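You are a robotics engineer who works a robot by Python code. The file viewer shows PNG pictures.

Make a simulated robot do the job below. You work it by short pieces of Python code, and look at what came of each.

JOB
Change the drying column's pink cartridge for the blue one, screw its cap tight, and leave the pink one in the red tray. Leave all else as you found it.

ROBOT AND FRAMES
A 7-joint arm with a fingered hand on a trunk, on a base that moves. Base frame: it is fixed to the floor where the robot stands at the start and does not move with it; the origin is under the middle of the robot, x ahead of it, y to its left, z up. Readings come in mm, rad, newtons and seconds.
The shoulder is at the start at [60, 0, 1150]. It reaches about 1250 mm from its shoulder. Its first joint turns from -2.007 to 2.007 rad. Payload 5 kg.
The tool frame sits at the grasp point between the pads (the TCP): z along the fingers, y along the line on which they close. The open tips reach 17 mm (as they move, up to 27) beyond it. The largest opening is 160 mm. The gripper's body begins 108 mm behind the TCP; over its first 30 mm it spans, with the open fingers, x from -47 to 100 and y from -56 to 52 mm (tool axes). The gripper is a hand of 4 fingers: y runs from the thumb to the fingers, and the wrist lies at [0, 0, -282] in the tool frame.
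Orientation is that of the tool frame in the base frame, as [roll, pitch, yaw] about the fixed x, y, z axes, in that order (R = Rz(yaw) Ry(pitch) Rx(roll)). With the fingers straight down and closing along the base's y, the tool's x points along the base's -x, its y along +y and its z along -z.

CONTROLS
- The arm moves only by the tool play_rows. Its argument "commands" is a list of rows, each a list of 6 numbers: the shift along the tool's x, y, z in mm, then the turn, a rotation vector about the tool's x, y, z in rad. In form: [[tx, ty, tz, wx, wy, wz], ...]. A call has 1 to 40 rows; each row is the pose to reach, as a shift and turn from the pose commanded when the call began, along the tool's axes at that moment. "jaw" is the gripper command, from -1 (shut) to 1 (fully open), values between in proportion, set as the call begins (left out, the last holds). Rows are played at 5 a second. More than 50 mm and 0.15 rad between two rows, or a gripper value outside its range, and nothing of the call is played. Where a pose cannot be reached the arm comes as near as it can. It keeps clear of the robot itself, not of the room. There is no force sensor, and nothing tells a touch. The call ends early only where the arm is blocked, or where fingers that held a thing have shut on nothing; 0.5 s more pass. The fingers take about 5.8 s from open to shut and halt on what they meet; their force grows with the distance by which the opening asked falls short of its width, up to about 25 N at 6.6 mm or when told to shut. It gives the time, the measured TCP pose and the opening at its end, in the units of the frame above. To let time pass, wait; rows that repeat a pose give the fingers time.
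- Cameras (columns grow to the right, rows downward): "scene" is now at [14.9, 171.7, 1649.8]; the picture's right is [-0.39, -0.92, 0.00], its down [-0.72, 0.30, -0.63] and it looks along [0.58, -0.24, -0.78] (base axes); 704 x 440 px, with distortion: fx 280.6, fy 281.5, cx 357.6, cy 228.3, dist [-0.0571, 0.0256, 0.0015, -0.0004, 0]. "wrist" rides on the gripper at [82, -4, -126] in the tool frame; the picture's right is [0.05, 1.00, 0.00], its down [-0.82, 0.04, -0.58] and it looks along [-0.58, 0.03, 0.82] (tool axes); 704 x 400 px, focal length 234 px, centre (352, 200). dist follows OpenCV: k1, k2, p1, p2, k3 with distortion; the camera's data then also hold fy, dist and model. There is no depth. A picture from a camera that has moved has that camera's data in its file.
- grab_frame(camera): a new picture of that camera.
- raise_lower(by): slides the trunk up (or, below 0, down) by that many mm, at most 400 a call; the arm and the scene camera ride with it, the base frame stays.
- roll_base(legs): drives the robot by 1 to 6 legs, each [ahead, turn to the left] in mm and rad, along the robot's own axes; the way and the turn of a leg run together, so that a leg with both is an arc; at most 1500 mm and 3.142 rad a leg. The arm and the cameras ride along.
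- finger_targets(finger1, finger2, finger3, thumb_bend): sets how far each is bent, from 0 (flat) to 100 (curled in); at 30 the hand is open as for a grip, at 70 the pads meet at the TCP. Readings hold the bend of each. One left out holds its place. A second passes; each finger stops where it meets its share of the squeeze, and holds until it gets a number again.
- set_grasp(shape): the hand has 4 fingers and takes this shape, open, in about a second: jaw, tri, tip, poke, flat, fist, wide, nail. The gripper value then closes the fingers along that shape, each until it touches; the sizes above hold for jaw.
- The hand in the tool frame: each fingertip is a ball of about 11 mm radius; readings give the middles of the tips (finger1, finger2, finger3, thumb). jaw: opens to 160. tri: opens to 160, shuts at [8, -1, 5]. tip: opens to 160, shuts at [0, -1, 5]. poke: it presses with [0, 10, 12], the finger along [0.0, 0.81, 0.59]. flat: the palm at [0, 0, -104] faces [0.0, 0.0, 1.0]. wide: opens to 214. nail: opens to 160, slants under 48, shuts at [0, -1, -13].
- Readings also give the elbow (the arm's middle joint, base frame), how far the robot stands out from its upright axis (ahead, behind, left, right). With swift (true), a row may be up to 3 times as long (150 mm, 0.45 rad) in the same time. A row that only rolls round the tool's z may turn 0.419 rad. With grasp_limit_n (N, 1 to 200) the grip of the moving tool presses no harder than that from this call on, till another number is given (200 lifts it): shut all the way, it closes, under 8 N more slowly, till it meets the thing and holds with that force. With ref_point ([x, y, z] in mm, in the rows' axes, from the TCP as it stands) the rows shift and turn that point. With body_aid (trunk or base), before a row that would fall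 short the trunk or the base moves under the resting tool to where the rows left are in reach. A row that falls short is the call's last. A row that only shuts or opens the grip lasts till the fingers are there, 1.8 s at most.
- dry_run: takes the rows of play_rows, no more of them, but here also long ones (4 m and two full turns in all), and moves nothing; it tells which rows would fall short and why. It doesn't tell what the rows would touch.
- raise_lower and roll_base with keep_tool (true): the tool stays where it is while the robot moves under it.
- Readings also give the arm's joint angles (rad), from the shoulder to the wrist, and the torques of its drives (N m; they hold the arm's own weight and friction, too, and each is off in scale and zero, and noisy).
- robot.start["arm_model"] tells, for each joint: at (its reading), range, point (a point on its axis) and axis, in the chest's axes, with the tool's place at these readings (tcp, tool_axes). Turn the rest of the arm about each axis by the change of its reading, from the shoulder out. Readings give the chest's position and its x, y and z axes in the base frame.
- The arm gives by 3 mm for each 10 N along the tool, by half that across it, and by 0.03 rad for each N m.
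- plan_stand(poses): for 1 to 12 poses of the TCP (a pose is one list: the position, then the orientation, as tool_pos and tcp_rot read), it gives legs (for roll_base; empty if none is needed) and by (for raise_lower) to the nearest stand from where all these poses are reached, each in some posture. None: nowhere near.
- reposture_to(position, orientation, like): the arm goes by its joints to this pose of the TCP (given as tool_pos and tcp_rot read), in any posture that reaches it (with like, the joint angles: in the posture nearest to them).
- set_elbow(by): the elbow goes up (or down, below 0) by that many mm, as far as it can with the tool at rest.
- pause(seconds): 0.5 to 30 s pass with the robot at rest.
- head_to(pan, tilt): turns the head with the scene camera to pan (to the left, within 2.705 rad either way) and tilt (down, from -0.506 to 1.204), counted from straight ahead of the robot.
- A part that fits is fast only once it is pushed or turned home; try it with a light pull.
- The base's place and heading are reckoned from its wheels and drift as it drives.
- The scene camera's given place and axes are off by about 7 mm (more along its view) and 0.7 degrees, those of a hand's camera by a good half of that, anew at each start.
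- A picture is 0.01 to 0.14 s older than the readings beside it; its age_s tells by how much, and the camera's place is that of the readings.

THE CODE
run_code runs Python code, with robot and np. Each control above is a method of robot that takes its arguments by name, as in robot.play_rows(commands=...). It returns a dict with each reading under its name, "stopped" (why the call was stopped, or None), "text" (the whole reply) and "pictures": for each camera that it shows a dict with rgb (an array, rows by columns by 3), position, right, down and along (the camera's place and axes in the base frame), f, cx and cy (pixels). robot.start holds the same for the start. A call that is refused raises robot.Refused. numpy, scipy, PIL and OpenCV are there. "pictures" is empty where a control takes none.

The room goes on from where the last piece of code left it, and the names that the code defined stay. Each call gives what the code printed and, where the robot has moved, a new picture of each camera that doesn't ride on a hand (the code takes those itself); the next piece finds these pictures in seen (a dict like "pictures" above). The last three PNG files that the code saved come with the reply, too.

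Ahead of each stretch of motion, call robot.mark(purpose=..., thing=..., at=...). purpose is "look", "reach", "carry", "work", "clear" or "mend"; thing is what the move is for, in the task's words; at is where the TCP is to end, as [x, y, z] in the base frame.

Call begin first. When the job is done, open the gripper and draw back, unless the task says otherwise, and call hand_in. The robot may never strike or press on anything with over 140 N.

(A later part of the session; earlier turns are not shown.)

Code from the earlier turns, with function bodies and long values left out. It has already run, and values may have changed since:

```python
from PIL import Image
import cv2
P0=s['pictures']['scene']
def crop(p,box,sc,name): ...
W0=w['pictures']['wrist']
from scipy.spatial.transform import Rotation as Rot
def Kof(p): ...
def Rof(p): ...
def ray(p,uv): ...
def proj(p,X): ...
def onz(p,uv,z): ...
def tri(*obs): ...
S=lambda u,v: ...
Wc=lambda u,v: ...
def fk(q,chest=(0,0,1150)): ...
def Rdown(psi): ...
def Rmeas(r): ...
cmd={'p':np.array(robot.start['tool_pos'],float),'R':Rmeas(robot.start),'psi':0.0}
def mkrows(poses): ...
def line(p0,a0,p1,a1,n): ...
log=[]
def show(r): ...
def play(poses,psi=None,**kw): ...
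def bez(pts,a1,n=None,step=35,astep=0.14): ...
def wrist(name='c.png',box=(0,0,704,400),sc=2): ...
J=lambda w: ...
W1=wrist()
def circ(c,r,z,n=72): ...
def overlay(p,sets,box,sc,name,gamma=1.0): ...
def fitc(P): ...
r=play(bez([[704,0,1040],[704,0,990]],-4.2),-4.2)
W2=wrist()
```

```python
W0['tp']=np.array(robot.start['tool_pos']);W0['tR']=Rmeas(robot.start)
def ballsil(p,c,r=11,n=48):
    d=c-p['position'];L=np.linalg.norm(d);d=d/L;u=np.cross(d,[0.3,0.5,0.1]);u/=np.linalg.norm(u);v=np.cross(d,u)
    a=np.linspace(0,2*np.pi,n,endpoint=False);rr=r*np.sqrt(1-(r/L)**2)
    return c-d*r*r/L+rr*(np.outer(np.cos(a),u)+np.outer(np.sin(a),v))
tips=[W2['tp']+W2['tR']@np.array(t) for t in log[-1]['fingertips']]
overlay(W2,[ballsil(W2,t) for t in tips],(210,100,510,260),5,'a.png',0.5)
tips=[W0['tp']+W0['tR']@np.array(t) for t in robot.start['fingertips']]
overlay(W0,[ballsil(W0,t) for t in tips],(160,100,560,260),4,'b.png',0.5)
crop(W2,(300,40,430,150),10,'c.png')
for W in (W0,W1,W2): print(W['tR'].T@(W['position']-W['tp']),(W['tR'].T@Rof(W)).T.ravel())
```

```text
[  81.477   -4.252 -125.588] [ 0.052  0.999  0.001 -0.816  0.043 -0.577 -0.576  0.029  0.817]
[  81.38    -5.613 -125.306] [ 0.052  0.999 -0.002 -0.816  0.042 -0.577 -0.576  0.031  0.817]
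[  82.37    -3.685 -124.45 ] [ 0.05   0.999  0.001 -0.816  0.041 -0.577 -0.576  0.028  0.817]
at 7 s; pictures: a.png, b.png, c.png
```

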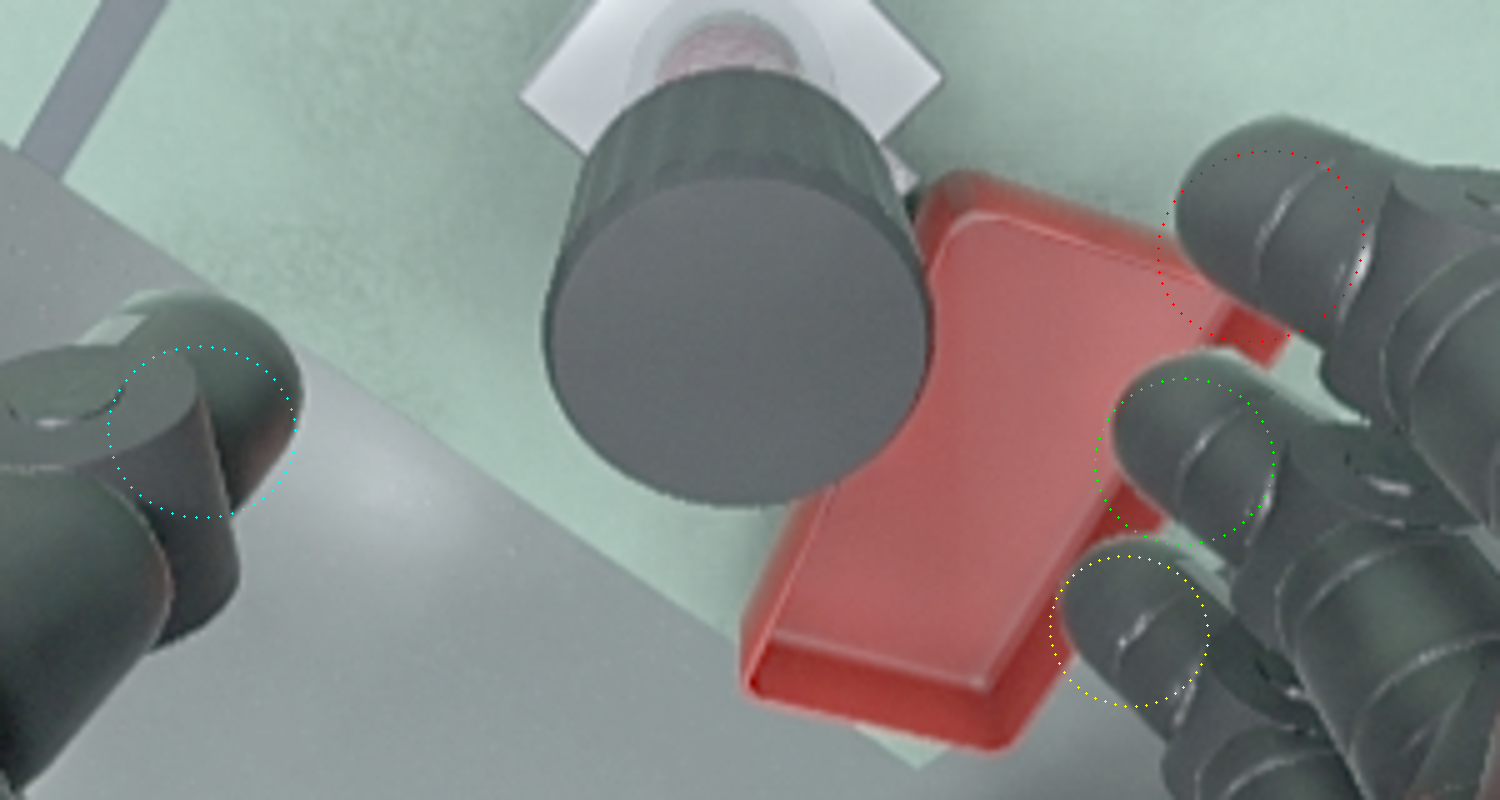

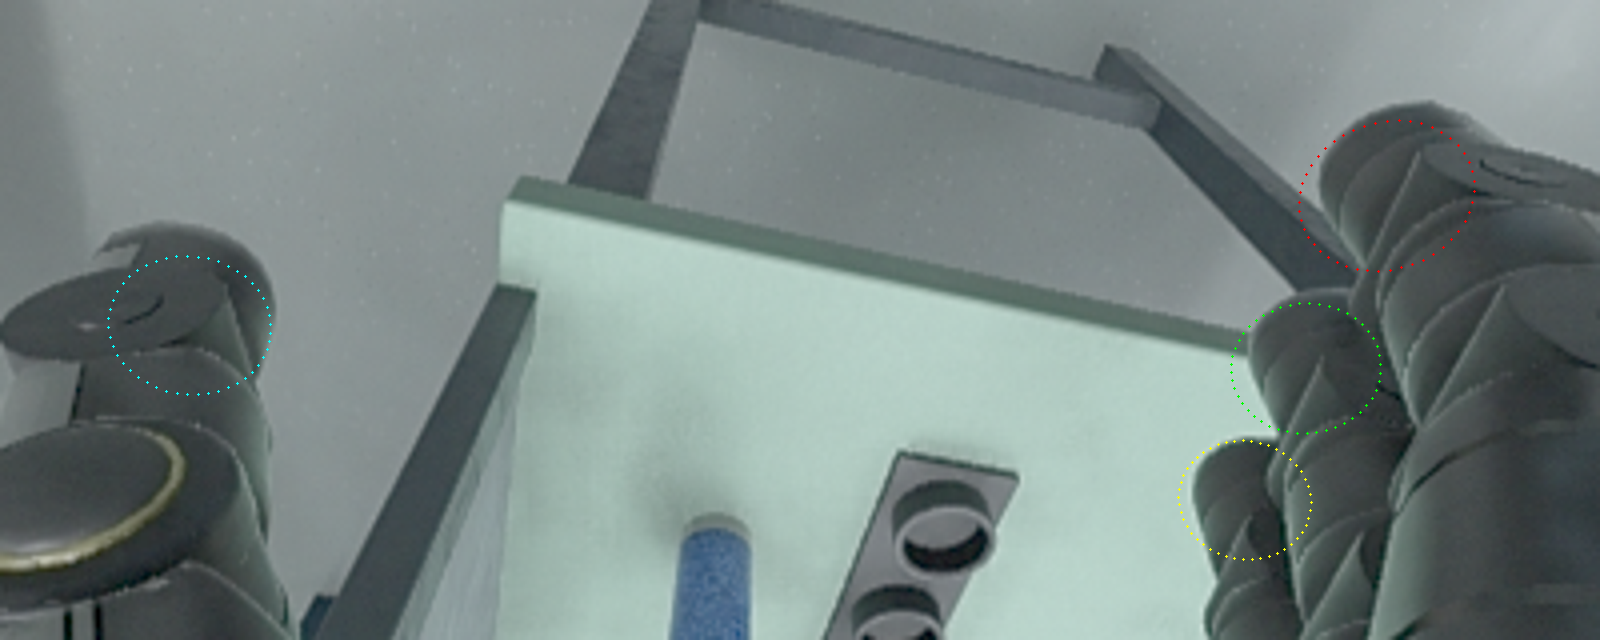

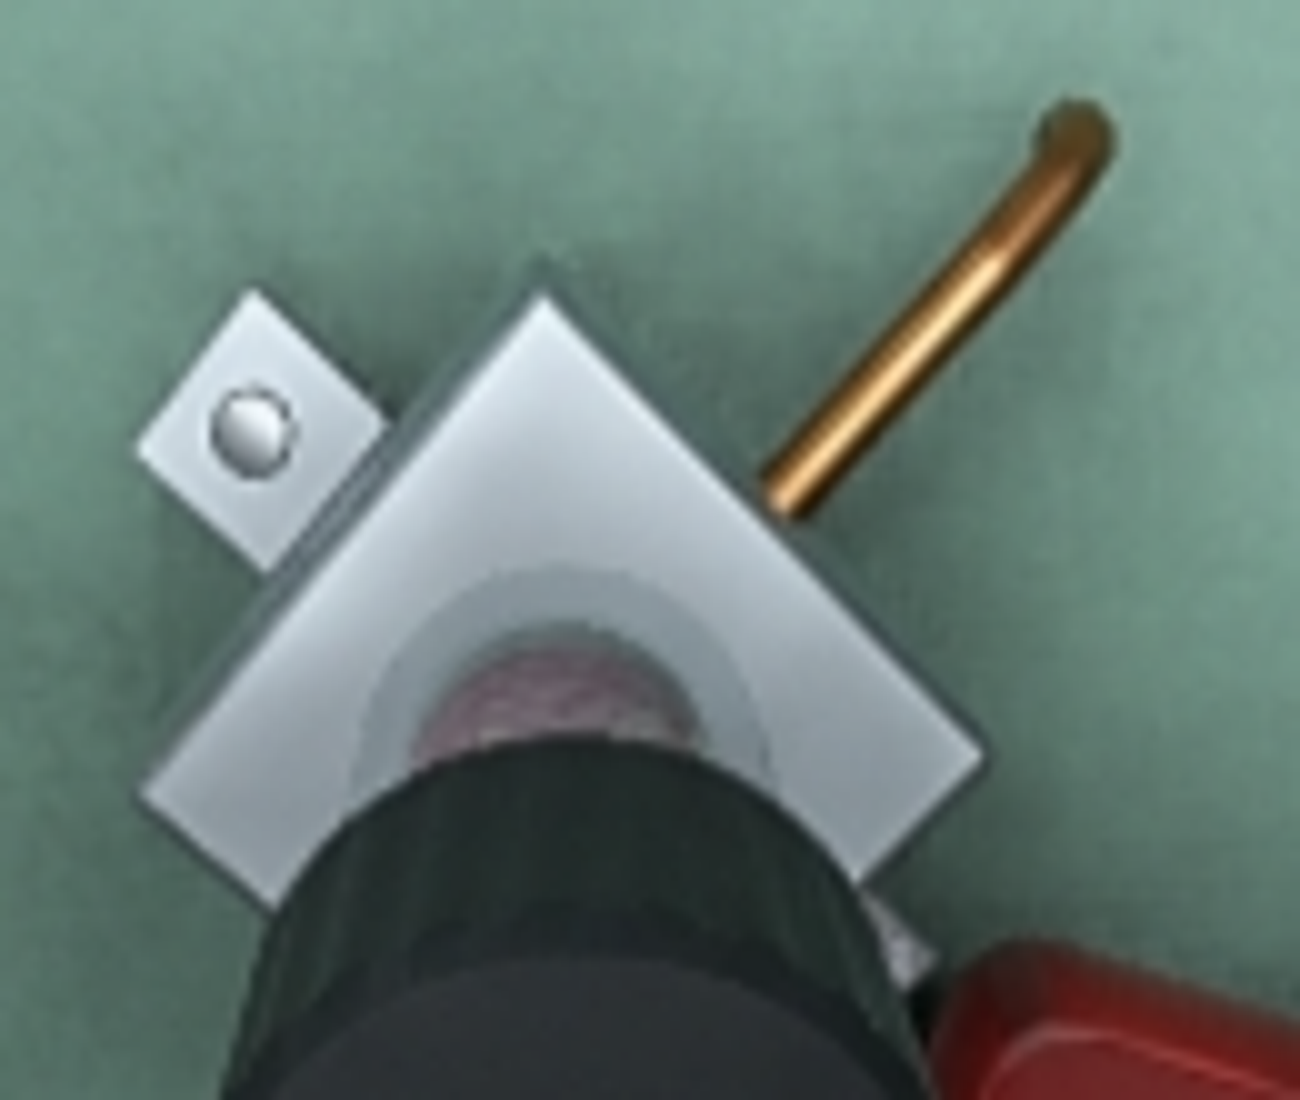

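```python
from scipy.optimize import least_squares
from scipy.ndimage import map_coordinates, gaussian_filter
def C(x0,y0,s): return lambda u,v:(x0+u/s-.5,y0+v/s-.5)
c1=C(290,30,8);c2=C(300,40,10);cs=C(305,180,16);c0=C(300,200,7);c2b=C(210,100,5)
views={'P0':P0,'W0':W0,'W1':W1,'W2':W2}
obs={
'bFL':{'W1':c1(308,203),'W2':c2(139,795),'P0':cs(252,565)},
'bFR':{'W1':c1(706,329),'W2':c2(543,293),'P0':cs(526,520)},
'bNR':{'W2':c2(985,756),'P0':cs(582,745)},
'bolt':{'W1':c1(532,166),'W2':c2(253,432)},
'tabL':{'W1':c1(485,85),'W2':c2(135,450)},
'tabR':{'W1':c1(609,125),'W2':c2(252,287)},
'pipe':{'W1':c1(868,582),'W2':c2(1075,138),'W0':c0(1004,558),'P0':cs(755,662)},
'rackNL':{'W0':c0(804,137),'W2':Wc(1184,121),'P0':S(700,524)},
'rackFL':{'W1':Wc(977,206),'P0':S(616,293)},
'rackFR':{'W1':Wc(1042,224),'W0':c0(408,558)},
'tabNL':{'W2':c2b(918,769),'P0':S(112,760)},
'blue':{'W0':c0(249,630),'P0':S(889,273)},
'dark':{'W0':c0(554,923),'P0':S(687,181)},
}
def corr(p,e):
    q=dict(p);R=Rof(p);U,_,Vt=np.linalg.svd(R);R=U@Vt
    q['position']=p['position']+R@e[:3];R2=R@Rot.from_rotvec(e[3:]/1000).as_matrix()
    q['right'],q['down'],q['along']=R2.T;return q
def edges(p,c,r,z,angs,sign=1,w=4,gam=0.6):
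    g=gaussian_filter((p['rgb'].astype(float).mean(2)/255)**gam,0.5);out=[]
    for a in angs:
        d=np.array([np.cos(a),np.sin(a),0]);t=np.array([-d[1],d[0],0]);X=np.array([c[0],c[1],z])+r*d
        u0,u1,u2=proj(p,[X,X+t*.5,X+d]);T=u1-u0;n=np.array([T[1],-T[0]]);n/=np.linalg.norm(n)
        if n@(u2-u0)<0:n=-n
        s=np.arange(-w,w+.01,.1);v=map_coordinates(g,[u0[1]+s*n[1],u0[0]+s*n[0]],order=3);gr=np.gradient(v)
        gr=abs(gr) if sign==0 else gr*sign
        out.append(u0+n*s[gr.argmax()])
    return np.array(out)
capobs={'W1':[c1(*a) for a in [(214,690),(652,690),(435,468),(440,920),(290,866),(580,866)]],
        'W2':[c2b(*a) for a in [(553,335),(925,335),(740,177),(742,506),(620,462),(865,462),(620,212),(860,212)]]}
def bundle():
    names=list(obs);vn=list(views)
    X0=np.array([tri(*[(views[v],uv) for v,uv in obs[n].items()])[0] for n in names])
    def unpack(x):
        ew,es=x[:6],x[6:12];en=x[12:12+6*len(vn)].reshape(-1,6);k=12+6*len(vn)
        cap=x[k:k+4];X=x[k+4:].reshape(-1,3)
        V={v:corr(views[v],(es if v[0]=='P' else ew)+en[i]) for i,v in enumerate(vn)}
        return ew,es,en,cap,dict(zip(names,X)),V
    def res(x):
        ew,es,en,cap,X,V=unpack(x)
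        r=[ew/[2.5,2.5,3,5,5,5],es/[5,5,7,8,8,8],(en/[.5,.5,.5,1.5,1.5,1.5]).ravel()]
        for n in names:
            for v,uv in obs[n].items(): r.append((proj(V[v],X[n])[0]-uv)/0.4)
        for v,L in capobs.items():
            r.append([(np.linalg.norm(onz(V[v],uv,cap[2])[:2]-cap[:2])-cap[3])/0.4 for uv in L])
        r.append(((X['bFL']+X['bNR'])[:2]/2-cap[:2])/0.3)
        r.append([(X['bFL'][2]-X['bFR'][2])/.2,(X['bNR'][2]-X['bFR'][2])/.2,(X['tabL'][2]-X['tabR'][2])/.2,(X['rackNL'][2]-X['rackFL'][2])/.5,(X['rackFR'][2]-X['rackFL'][2])/.5,(X['rackFR'][2]-4-X['tabNL'][2])/1.5,(X['tabL'][2]-3-X['tabNL'][2])/1.5])
        return np.concatenate(r)
    s=least_squares(res,np.r_[np.zeros(12+6*len(vn)),704,0,959,28,X0.ravel()],loss='soft_l1')
    ew,es,en,cap,X,V=unpack(s.x);sd=np.sqrt(np.diag(np.linalg.inv(s.jac.T@s.jac)));k=12+6*len(vn)
    print('cost',s.cost,'ew',ew,'sd',sd[:6],'es',es);print('cap',cap,sd[k:k+4])
    for n in names: print(n,X[n],[np.round(proj(V[v],X[n])[0]-uv,1).tolist() for v,uv in obs[n].items()])
    return ew,es,cap,X,V
ew,es,cap,X,V=bundle()
tips=[W2['tp']+W2['tR']@np.array(t) for t in log[-1]['fingertips']]
overlay(V['W2'],[ballsil(V['W2'],t) for t in tips]+[circ(cap,cap[3],cap[2]),circ(cap,cap[3]+2,cap[2]-45)],(210,100,510,260),5,'a.png',0.5)
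overlay(V['P0'],[circ(cap,cap[3],cap[2]),circ(cap,cap[3]+2,cap[2]-45)],(305,180,365,245),12,'b.png',0.7)
```

```text
cost 10.253367620587396 ew [ 0.973  1.176  2.588 -6.805 -2.909 -1.523] sd [1.118 2.206 3.058 4.19  2.538 3.195] es [-0.361 -0.824 -4.256 -3.448  0.184 -4.023]
cap [699.254  -0.77  960.869  27.205] [0.9   0.89  3.787 0.267]
bFL [740.685  27.623 829.827] [[-0.2, 0.1], [0.2, -0.2], [-0.4, 0.3]]
bFR [728.425 -41.836 829.808] [[0.1, 0.2], [-0.3, 0.0], [0.2, 0.2]]
bNR [658.138 -29.23  829.788] [[0.1, 0.2], [-0.0, -0.2]]
bolt [748.085  -9.613 807.867] [[-0.1, 0.1], [-0.1, -0.1]]
tabL [758.995  -0.124 805.549] [[-0.2, 0.0], [0.1, -0.2]]
tabR [755.285 -22.412 805.549] [[-0.0, 0.0], [-0.0, -0.0]]
pipe [684.542 -83.873 803.793] [[0.3, 0.3], [-0.3, -0.0], [0.0, 0.0], [0.0, 0.3]]
rackNL [ 505.453 -188.948  806.385] [[-0.1, 0.2], [0.0, 0.1], [0.1, -0.0]]
rackFL [ 698.479 -224.193  806.512] [[0.0, 0.0], [-0.0, 0.0]]
rackFR [ 690.336 -281.929  806.637] [[-0.0, -0.1], [-0.1, -0.3]]
tabNL [491.698 187.06  802.147] [[0.1, 0.1], [-0.1, -0.2]]
blue [ 556.191 -328.219  923.994] [[0.0, -0.0], [0.0, -0.1]]
dark [ 665.464 -247.823  933.42 ] [[0.1, -0.1], [0.1, -0.3]]
at 7 s; pictures: a.png, b.png
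```

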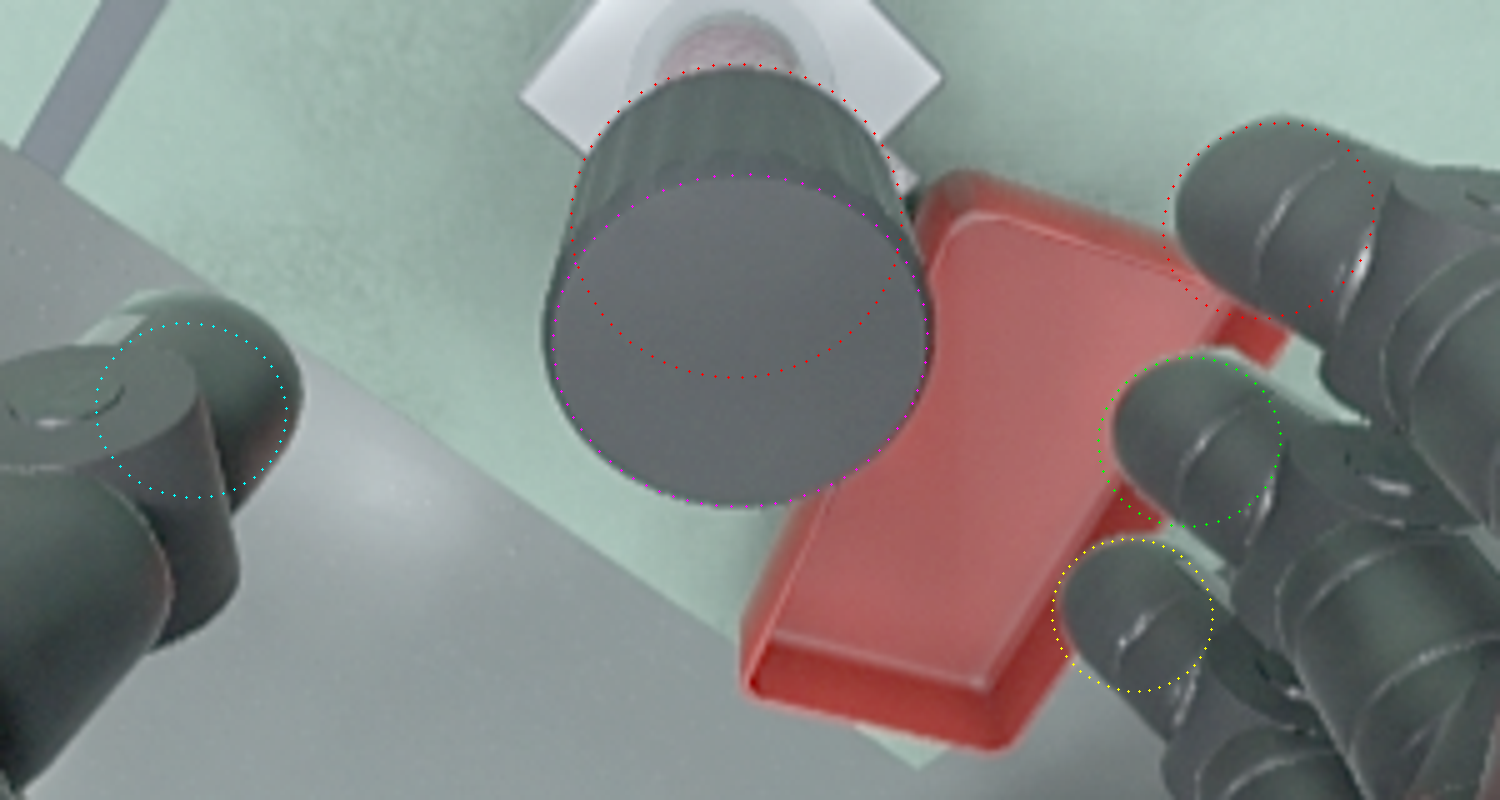

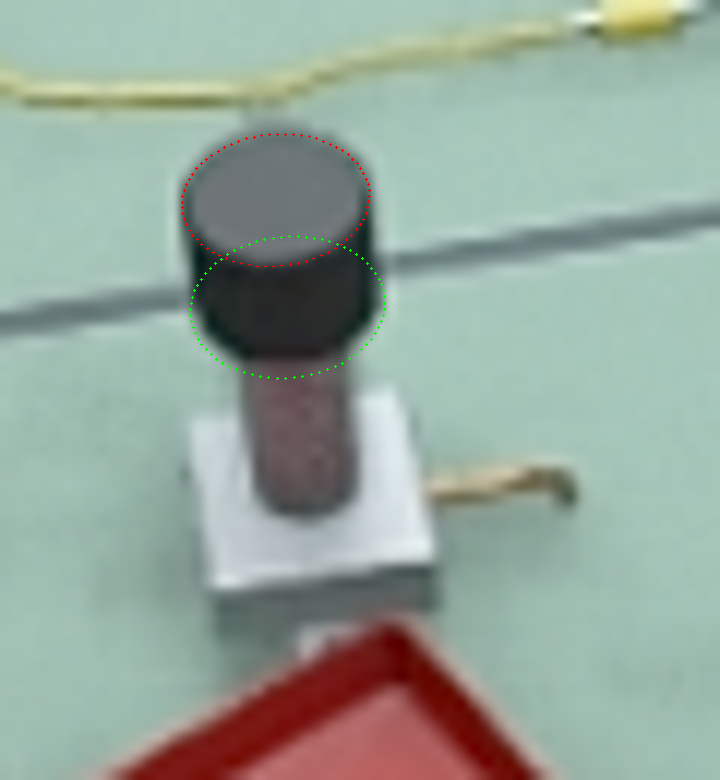

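```python
COL=np.array([698.9,-0.4])
robot.mark(purpose='reach',thing="drying column's cap",at=[699,0,945])
r=play(bez([[*COL,975],[*COL,945]],-4.2,n=4),jaw=J(74))
W3=wrist('b.png')
r=play([(cmd['p'],cmd['R'])],jaw=-1)
W4=wrist()
print(r['text'])
```

```text
t 8.5 stopped None | pos [698.9, -1.3, 945.3] rot [-3.141, 0.005, -1.057] w 68.9 bend [53.0, 53.0, 53.0, 53.0]
   tips [[30.4, 44.6, 6.4], [-0.2, 45.3, 6.3], [-30.4, 45.6, 6.0], [-0.1, -46.5, 5.1]]
   q [0.159, 0.579, 0.199, 1.859, -0.161, 0.719, 2.759] tau [-1.54, -51.74, 3.48, -11.68, -0.13, 0.23, 0.52] elbow [365.0, -40.7, 1545.3] chest [-0.5, 0.3, 1149.9]
t 12.0 stopped None | pos [699.8, -3.5, 944.0] rot [3.139, 0.003, -1.058] w 38.6 bend [68.0, 58.0, 65.0, 56.0]
   tips [[29.2, 14.1, 8.0], [0.3, 34.9, 5.6], [-30.1, 20.5, 7.2], [-0.1, -40.1, 4.1]]
   q [0.159, 0.579, 0.199, 1.859, -0.162, 0.723, 2.761] tau [-3.11, -51.53, 5.95, -12.7, 0.38, -0.25, 0.36] elbow [365.0, -40.7, 1545.3] chest [-0.5, 0.1, 1149.9]
time: 12.0
tool_pos: [699.8, -3.5, 944.0]
tcp_rot: [3.139, 0.003, -1.058]
grip_width: 38.6
shape: jaw
bend: [68.0, 58.0, 65.0, 56.0]
fingertips: [[29.2, 14.1, 8.0], [0.3, 34.9, 5.6], [-30.1, 20.5, 7.2], [-0.1, -40.1, 4.1]]
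joint angles: [0.159, 0.579, 0.199, 1.859, -0.162, 0.723, 2.761]
joint torques: [-3.11, -51.53, 5.95, -12.7, 0.38, -0.25, 0.36]
elbow: [365.0, -40.7, 1545.3]
joints allow a turn about the tool's z of: [1.222, -6.283]
trunk travel left (down, up): [-505.0, 485.0]
robot x, y, heading: [-0.1, -2.9, -0.003]
stands out: [784.0, 310.0, 350.0, 350.0]
chest position: [-0.5, 0.1, 1149.9]
chest axes: [[1.0, -0.0001, -0.0001], [0.0001, 1.0, 0.0001], [0.0001, -0.0001, 1.0]]
head pan, tilt: [-0.398, 0.89]
at 12 s; pictures: scene, b.png, c.png
```

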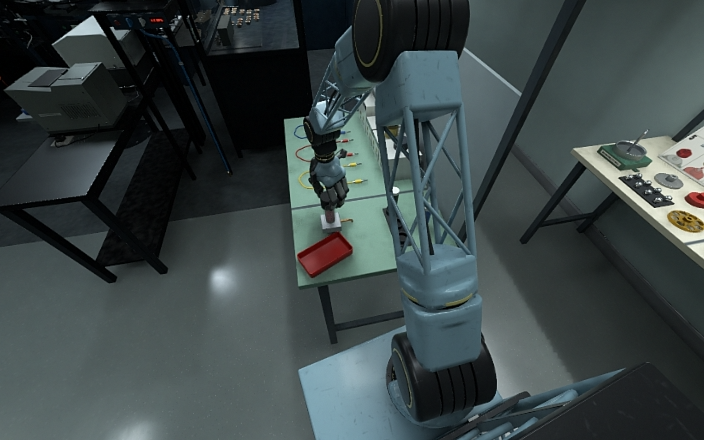

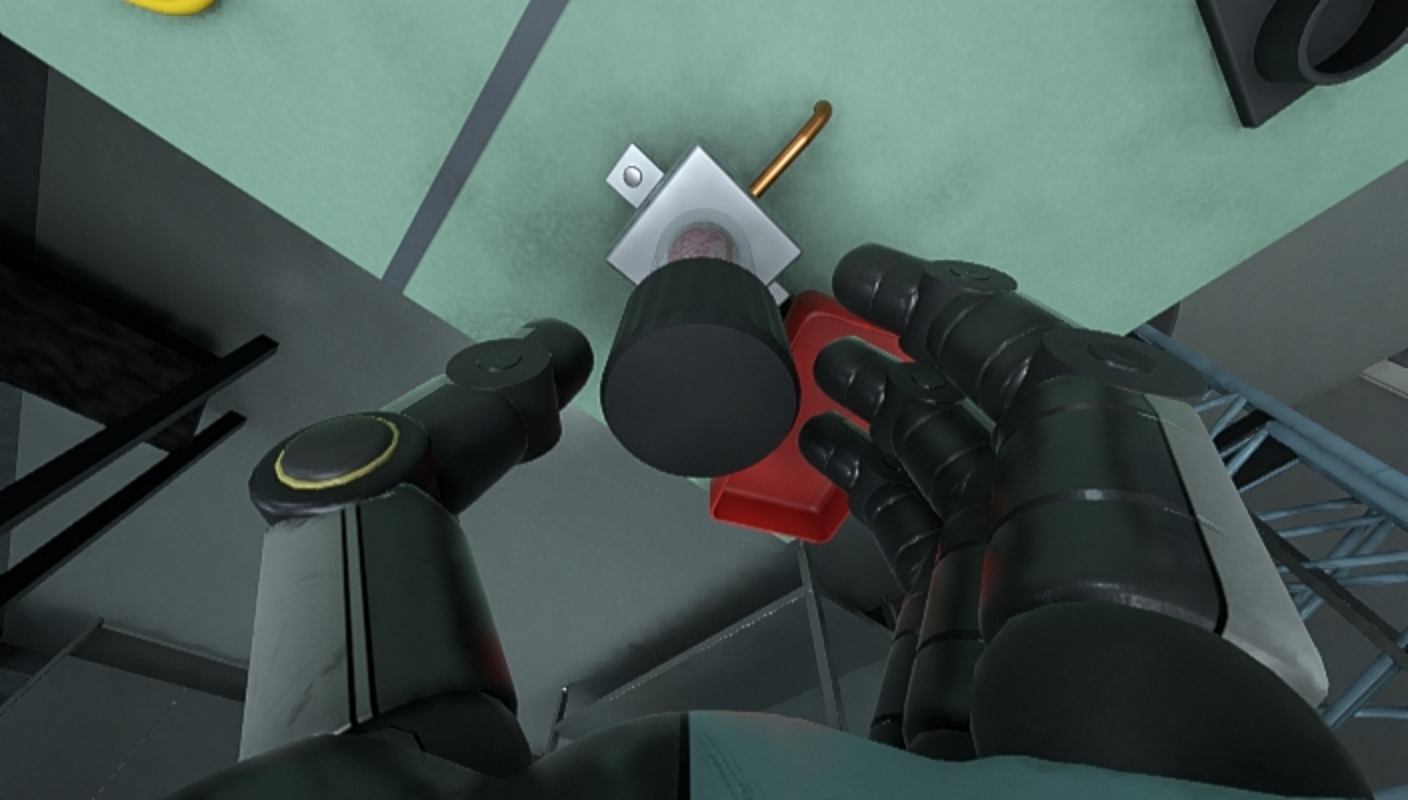

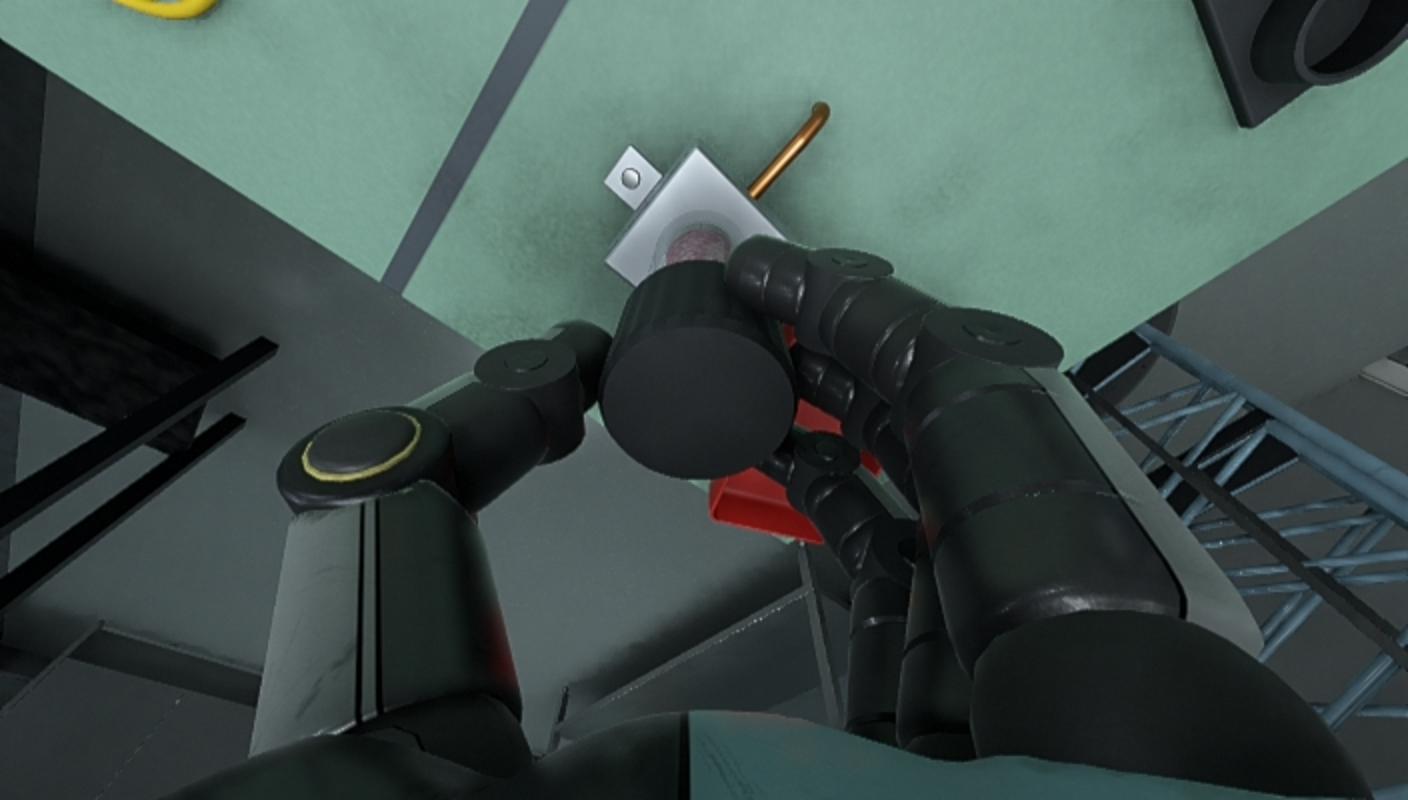

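```python
robot.mark(purpose='work',thing="drying column's cap",at=[699,0,949])
p=cmd['p'].copy()
poses=[(p+[0,0,(a+4.2)*0.6],Rdown(a)) for a in (-4.12,-4.0,-3.85,-3.65,-3.4,-3.15,-2.9,-2.65,-2.4)]
r=play(poses,-2.4)
W5=wrist('c.png')
im=np.hstack([W['rgb'][100:260,270:430] for W in (W4,W5)]);im=(255*np.clip(im/90.,0,1)**0.8).astype(np.uint8)
Image.fromarray(im).resize((1600,800),Image.BICUBIC).save('a.png')
```

```text
t 14.3 stopped None | pos [702.3, 1.0, 945.6] rot [3.134, 0.001, 0.741] w 38.6 bend [68.0, 58.0, 65.0, 56.0]
   tips [[29.2, 14.1, 8.0], [0.3, 34.9, 5.6], [-30.2, 21.6, 6.2], [-0.1, -40.1, 4.1]]
   q [0.489, 0.668, 0.653, 1.857, -0.56, 0.801, 1.29] tau [-0.38, -50.97, 11.04, -8.18, 0.57, 2.52, 0.51] elbow [369.6, -136.3, 1518.6] chest [1.6, 0.7, 1150.1]
at 14 s; pictures: scene, c.png, a.png
```

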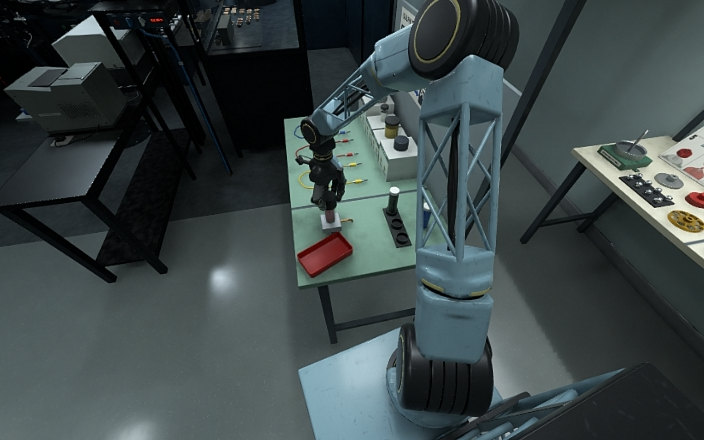

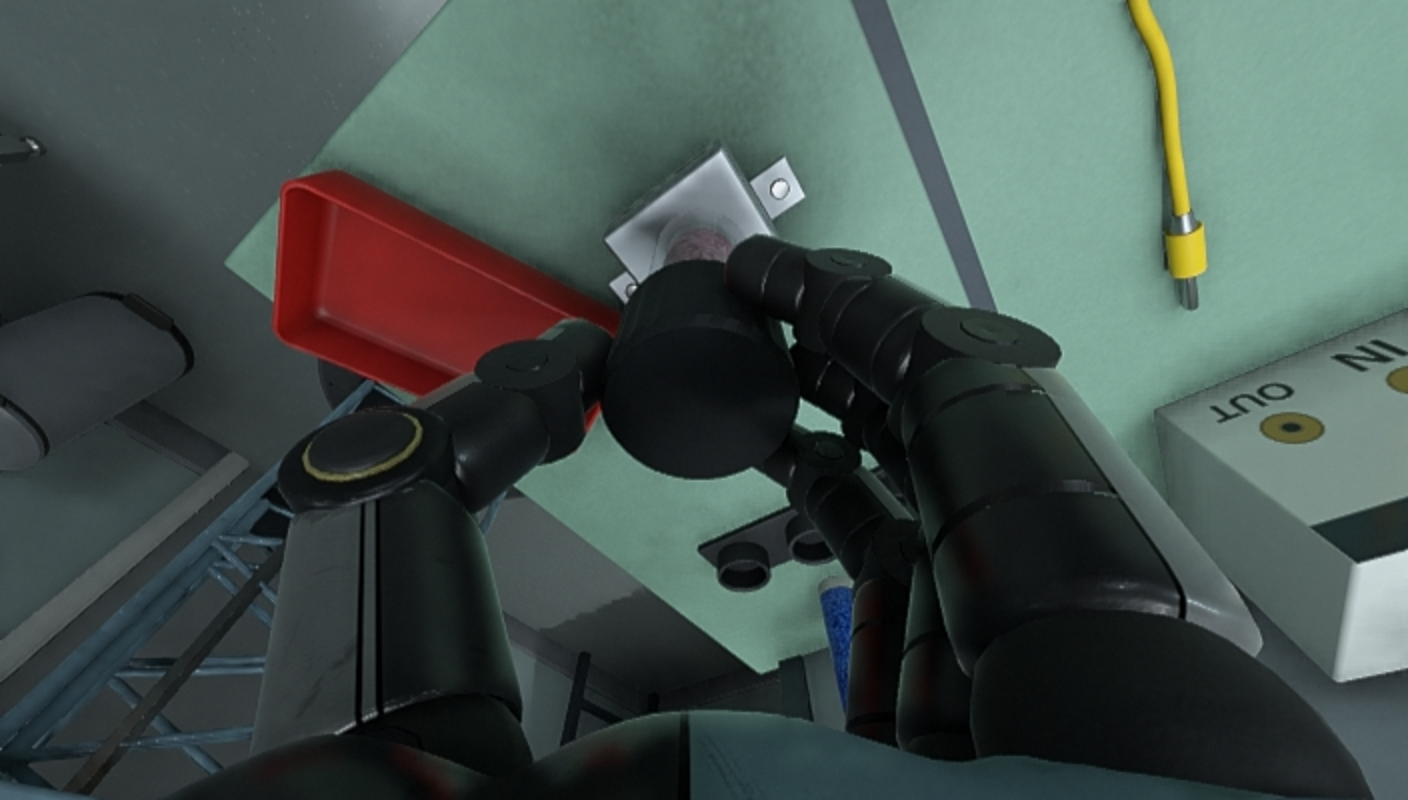

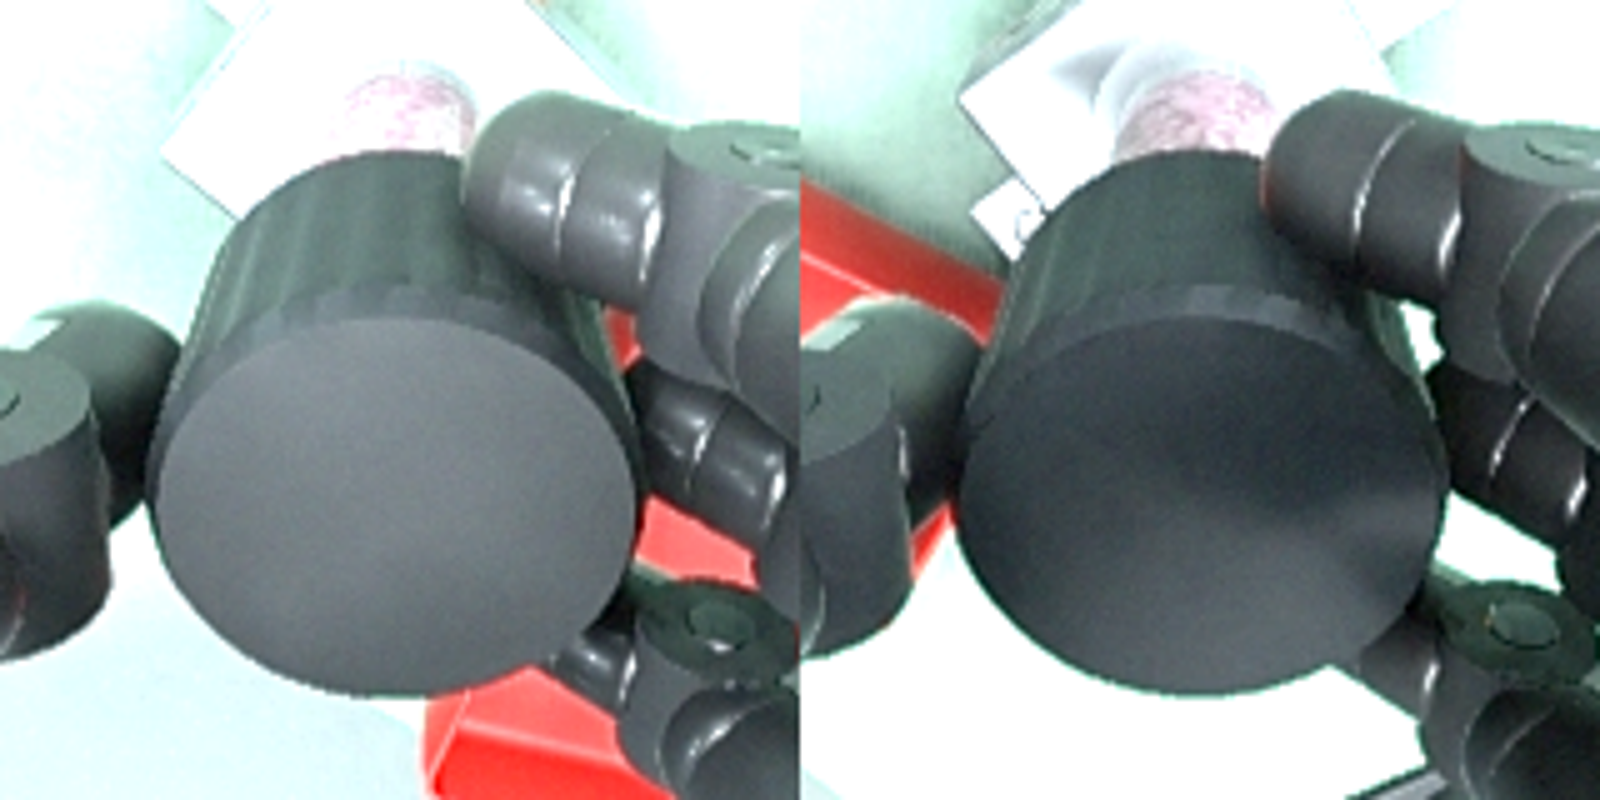

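```python
OC=np.array([-2.8,-1.2,0]);COL=np.array([699.1,0.1])
def capPose(a,z,o=None,c=None):
    o=OC if o is None else o;c=COL if c is None else c
    R=Rdown(a);return (np.array([c[0],c[1],z])-R@o,R)
poses=[capPose(a,945+(a+4.2)*0.65) for a in np.linspace(-2.4,1.6,15)[1:]]
print(robot.dry_run(commands=mkrows(poses))['text'])
r=play(poses,1.6)
print([l for l in r['text'].split('\n') if 'allow' in l])
W6=wrist('c.png')
def pair(A,B,name='a.png'):
    im=np.hstack([W['rgb'][100:260,270:430] for W in (A,B)]);im=(255*np.clip(im/90.,0,1)**0.8).astype(np.uint8)
    Image.fromarray(im).resize((1600,800),Image.BICUBIC).save(name)
pair(W4,W6)
```

```text
every row is in reach
fingertips at the last pose, as now bent (base frame): [[685.0, -34.0, 940.0], [663.0, -4.0, 942.0], [677.0, 26.0, 942.0], [738.0, -2.0, 944.0]]
Traceback (most recent call last):
  File "code12", line 8, in <module>
    r=play(poses,1.6)
  File "code5", line 7, in play
    r=robot.play_rows(commands=mkrows(poses),**kw)
Refused: row 1 steps farther than a row can; nothing moved
at 14 s; pictures: scene
```

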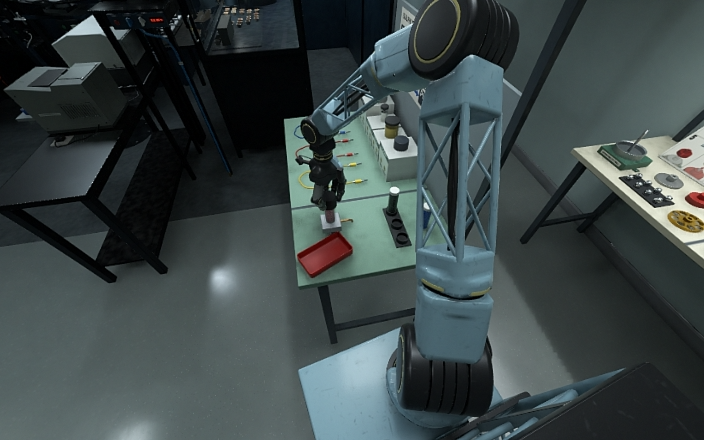

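```python
poses=[capPose(a,945+(a+4.2)*0.65) for a in np.linspace(-2.4,1.6,29)[1:]]
r=play(poses,1.6)
print([l for l in r['text'].split('\n') if 'allow' in l])
W6=wrist('c.png')
def pair(A,B,name='a.png'):
    im=np.hstack([W['rgb'][100:260,270:430] for W in (A,B)]);im=(255*np.clip(im/90.,0,1)**0.8).astype(np.uint8)
    Image.fromarray(im).resize((1600,800),Image.BICUBIC).save(name)
pair(W4,W6)
```

```text
t 20.4 stopped None | pos [699.0, -2.3, 946.6] rot [3.136, 0.005, -1.537] w 37.9 bend [68.0, 58.0, 65.0, 56.0]
   tips [[29.5, 13.3, 7.5], [0.3, 34.9, 5.6], [-29.6, 20.8, 7.8], [-0.1, -40.1, 4.1]]
   q [0.869, 1.131, 1.356, 1.859, -1.183, 1.262, -2.297] tau [0.83, -54.41, 24.29, -7.71, -0.88, 0.84, 0.47] elbow [386.9, -322.3, 1354.7] chest [1.1, 0.6, 1149.6]
["joints allow a turn about the tool's z of: [6.283, -0.698]"]
at 20 s; pictures: scene, c.png, a.png
```

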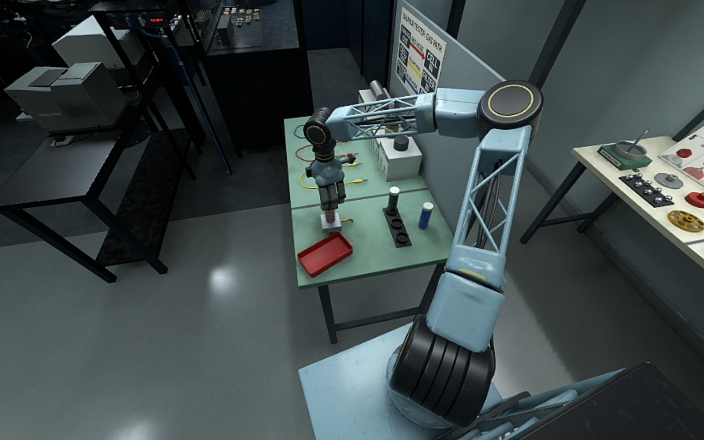

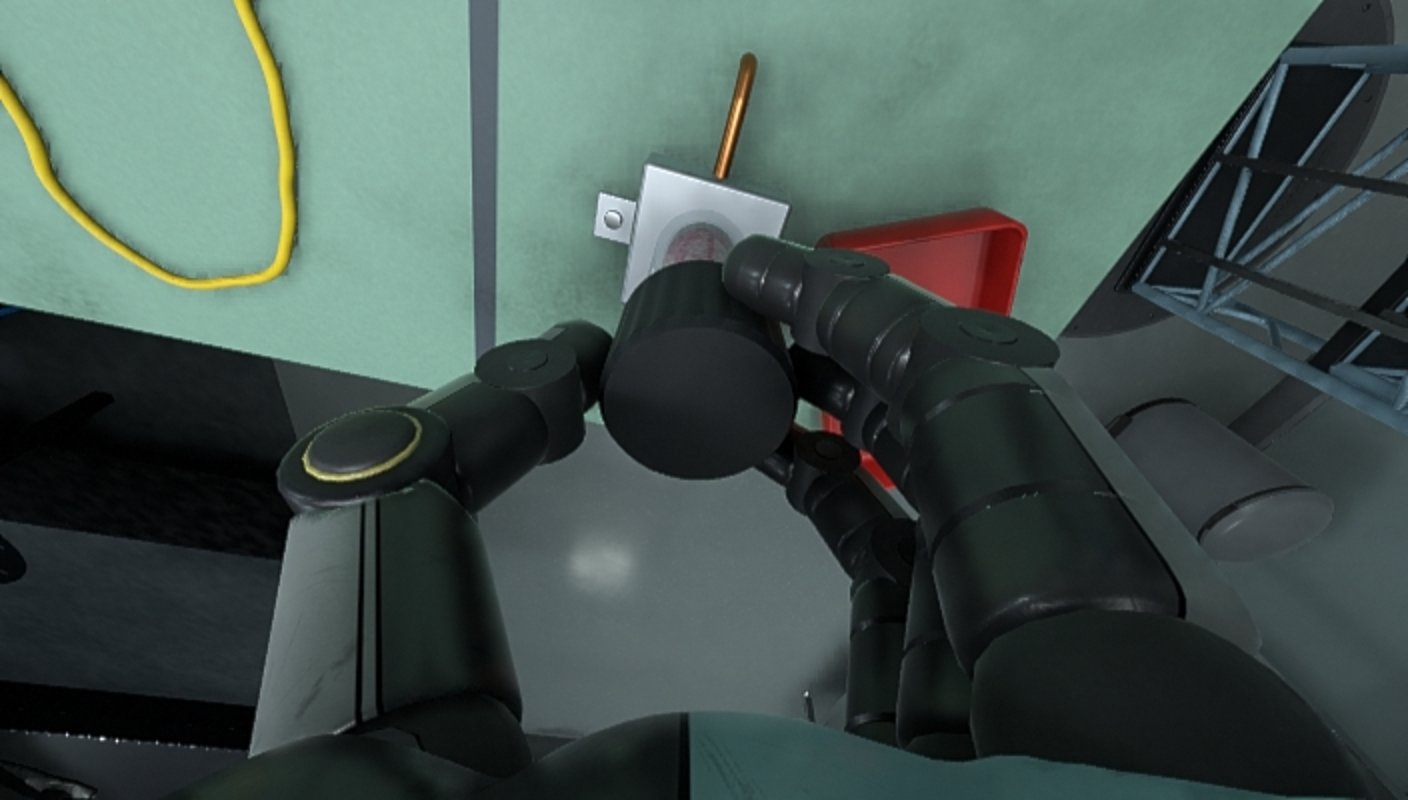

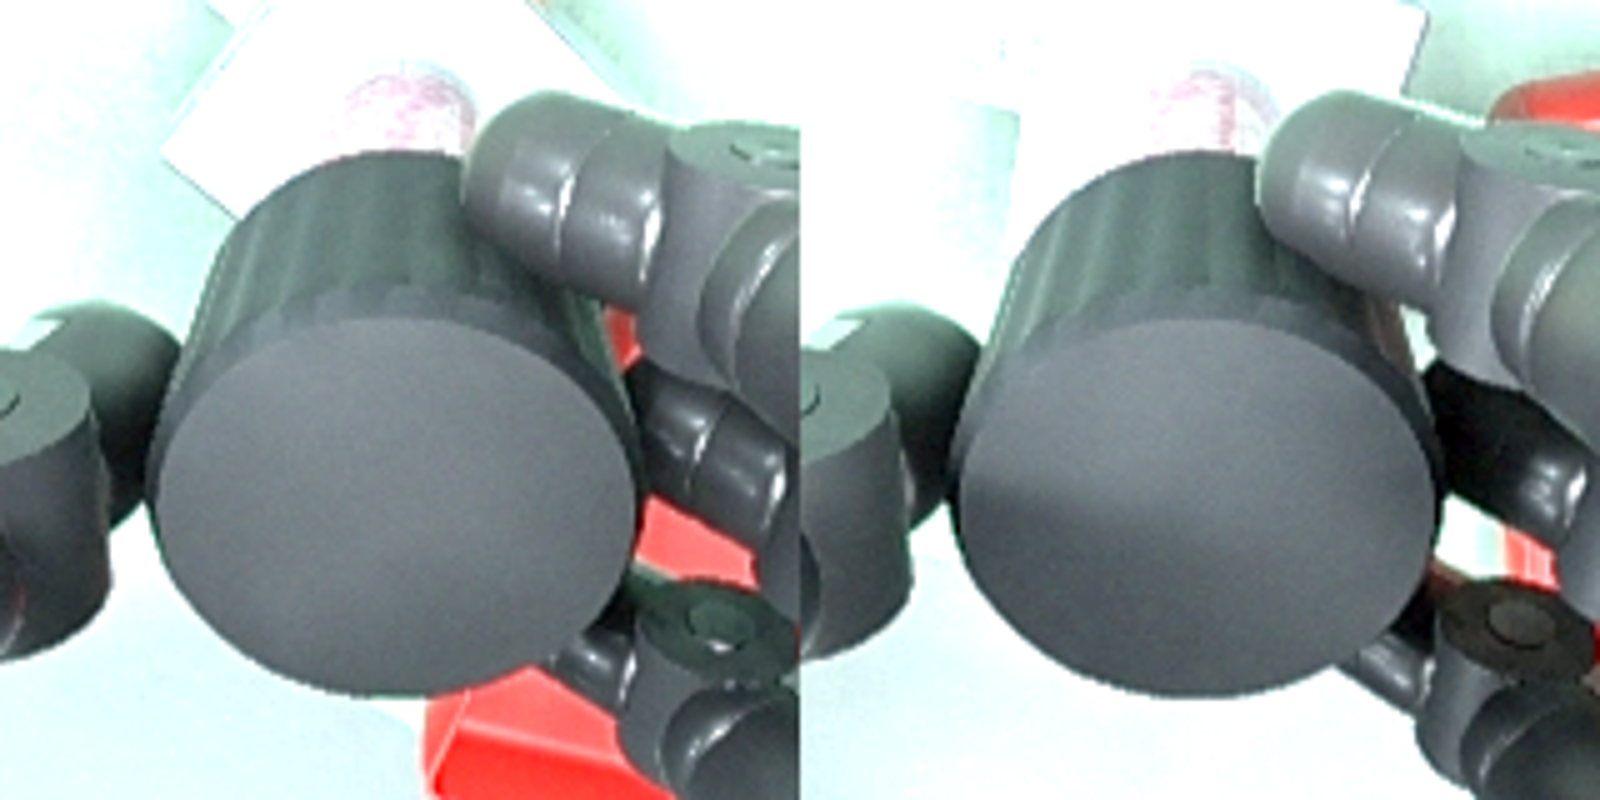

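```python
P6=seen['scene']
crop(P6,(380,0,640,300),4,'a.png')
Vs=V['P0'];Vw=V['W0']
for uv in [(499,286),(537,291)]:
    print(onz(Vw,C(160,100,4)(*uv),802))
post=np.array([[415,-404,z] for z in np.arange(800,1650,15)]);post2=post+[-4,-19,0]
dv=np.array([0.983,-0.184,0])
top=[np.array([[415,-404,z]+dv*s for s in np.arange(0,1300,15)]) for z in (1300,1400)]
overlay(Vs,[post,post2]+top,(380,0,640,300),4,'b.png',0.6)
print(fk(log[-1]['joint angles'])[2])
```

```text
[ 418.748 -419.709  802.   ]
[ 420.25  -404.467  802.   ]
[array([  60. ,    0.1, 1050.1]), array([  60. ,    0.1, 1150.1]), array([ 147.485, -103.398, 1213.826]), array([ 386.335, -320.607, 1354.281]), array([ 509.669, -234.036, 1324.435]), array([ 699.4  ,   -3.828, 1228.614]), array([ 698.922,   -3.619, 1158.616])]
at 20 s; pictures: a.png, b.png
```

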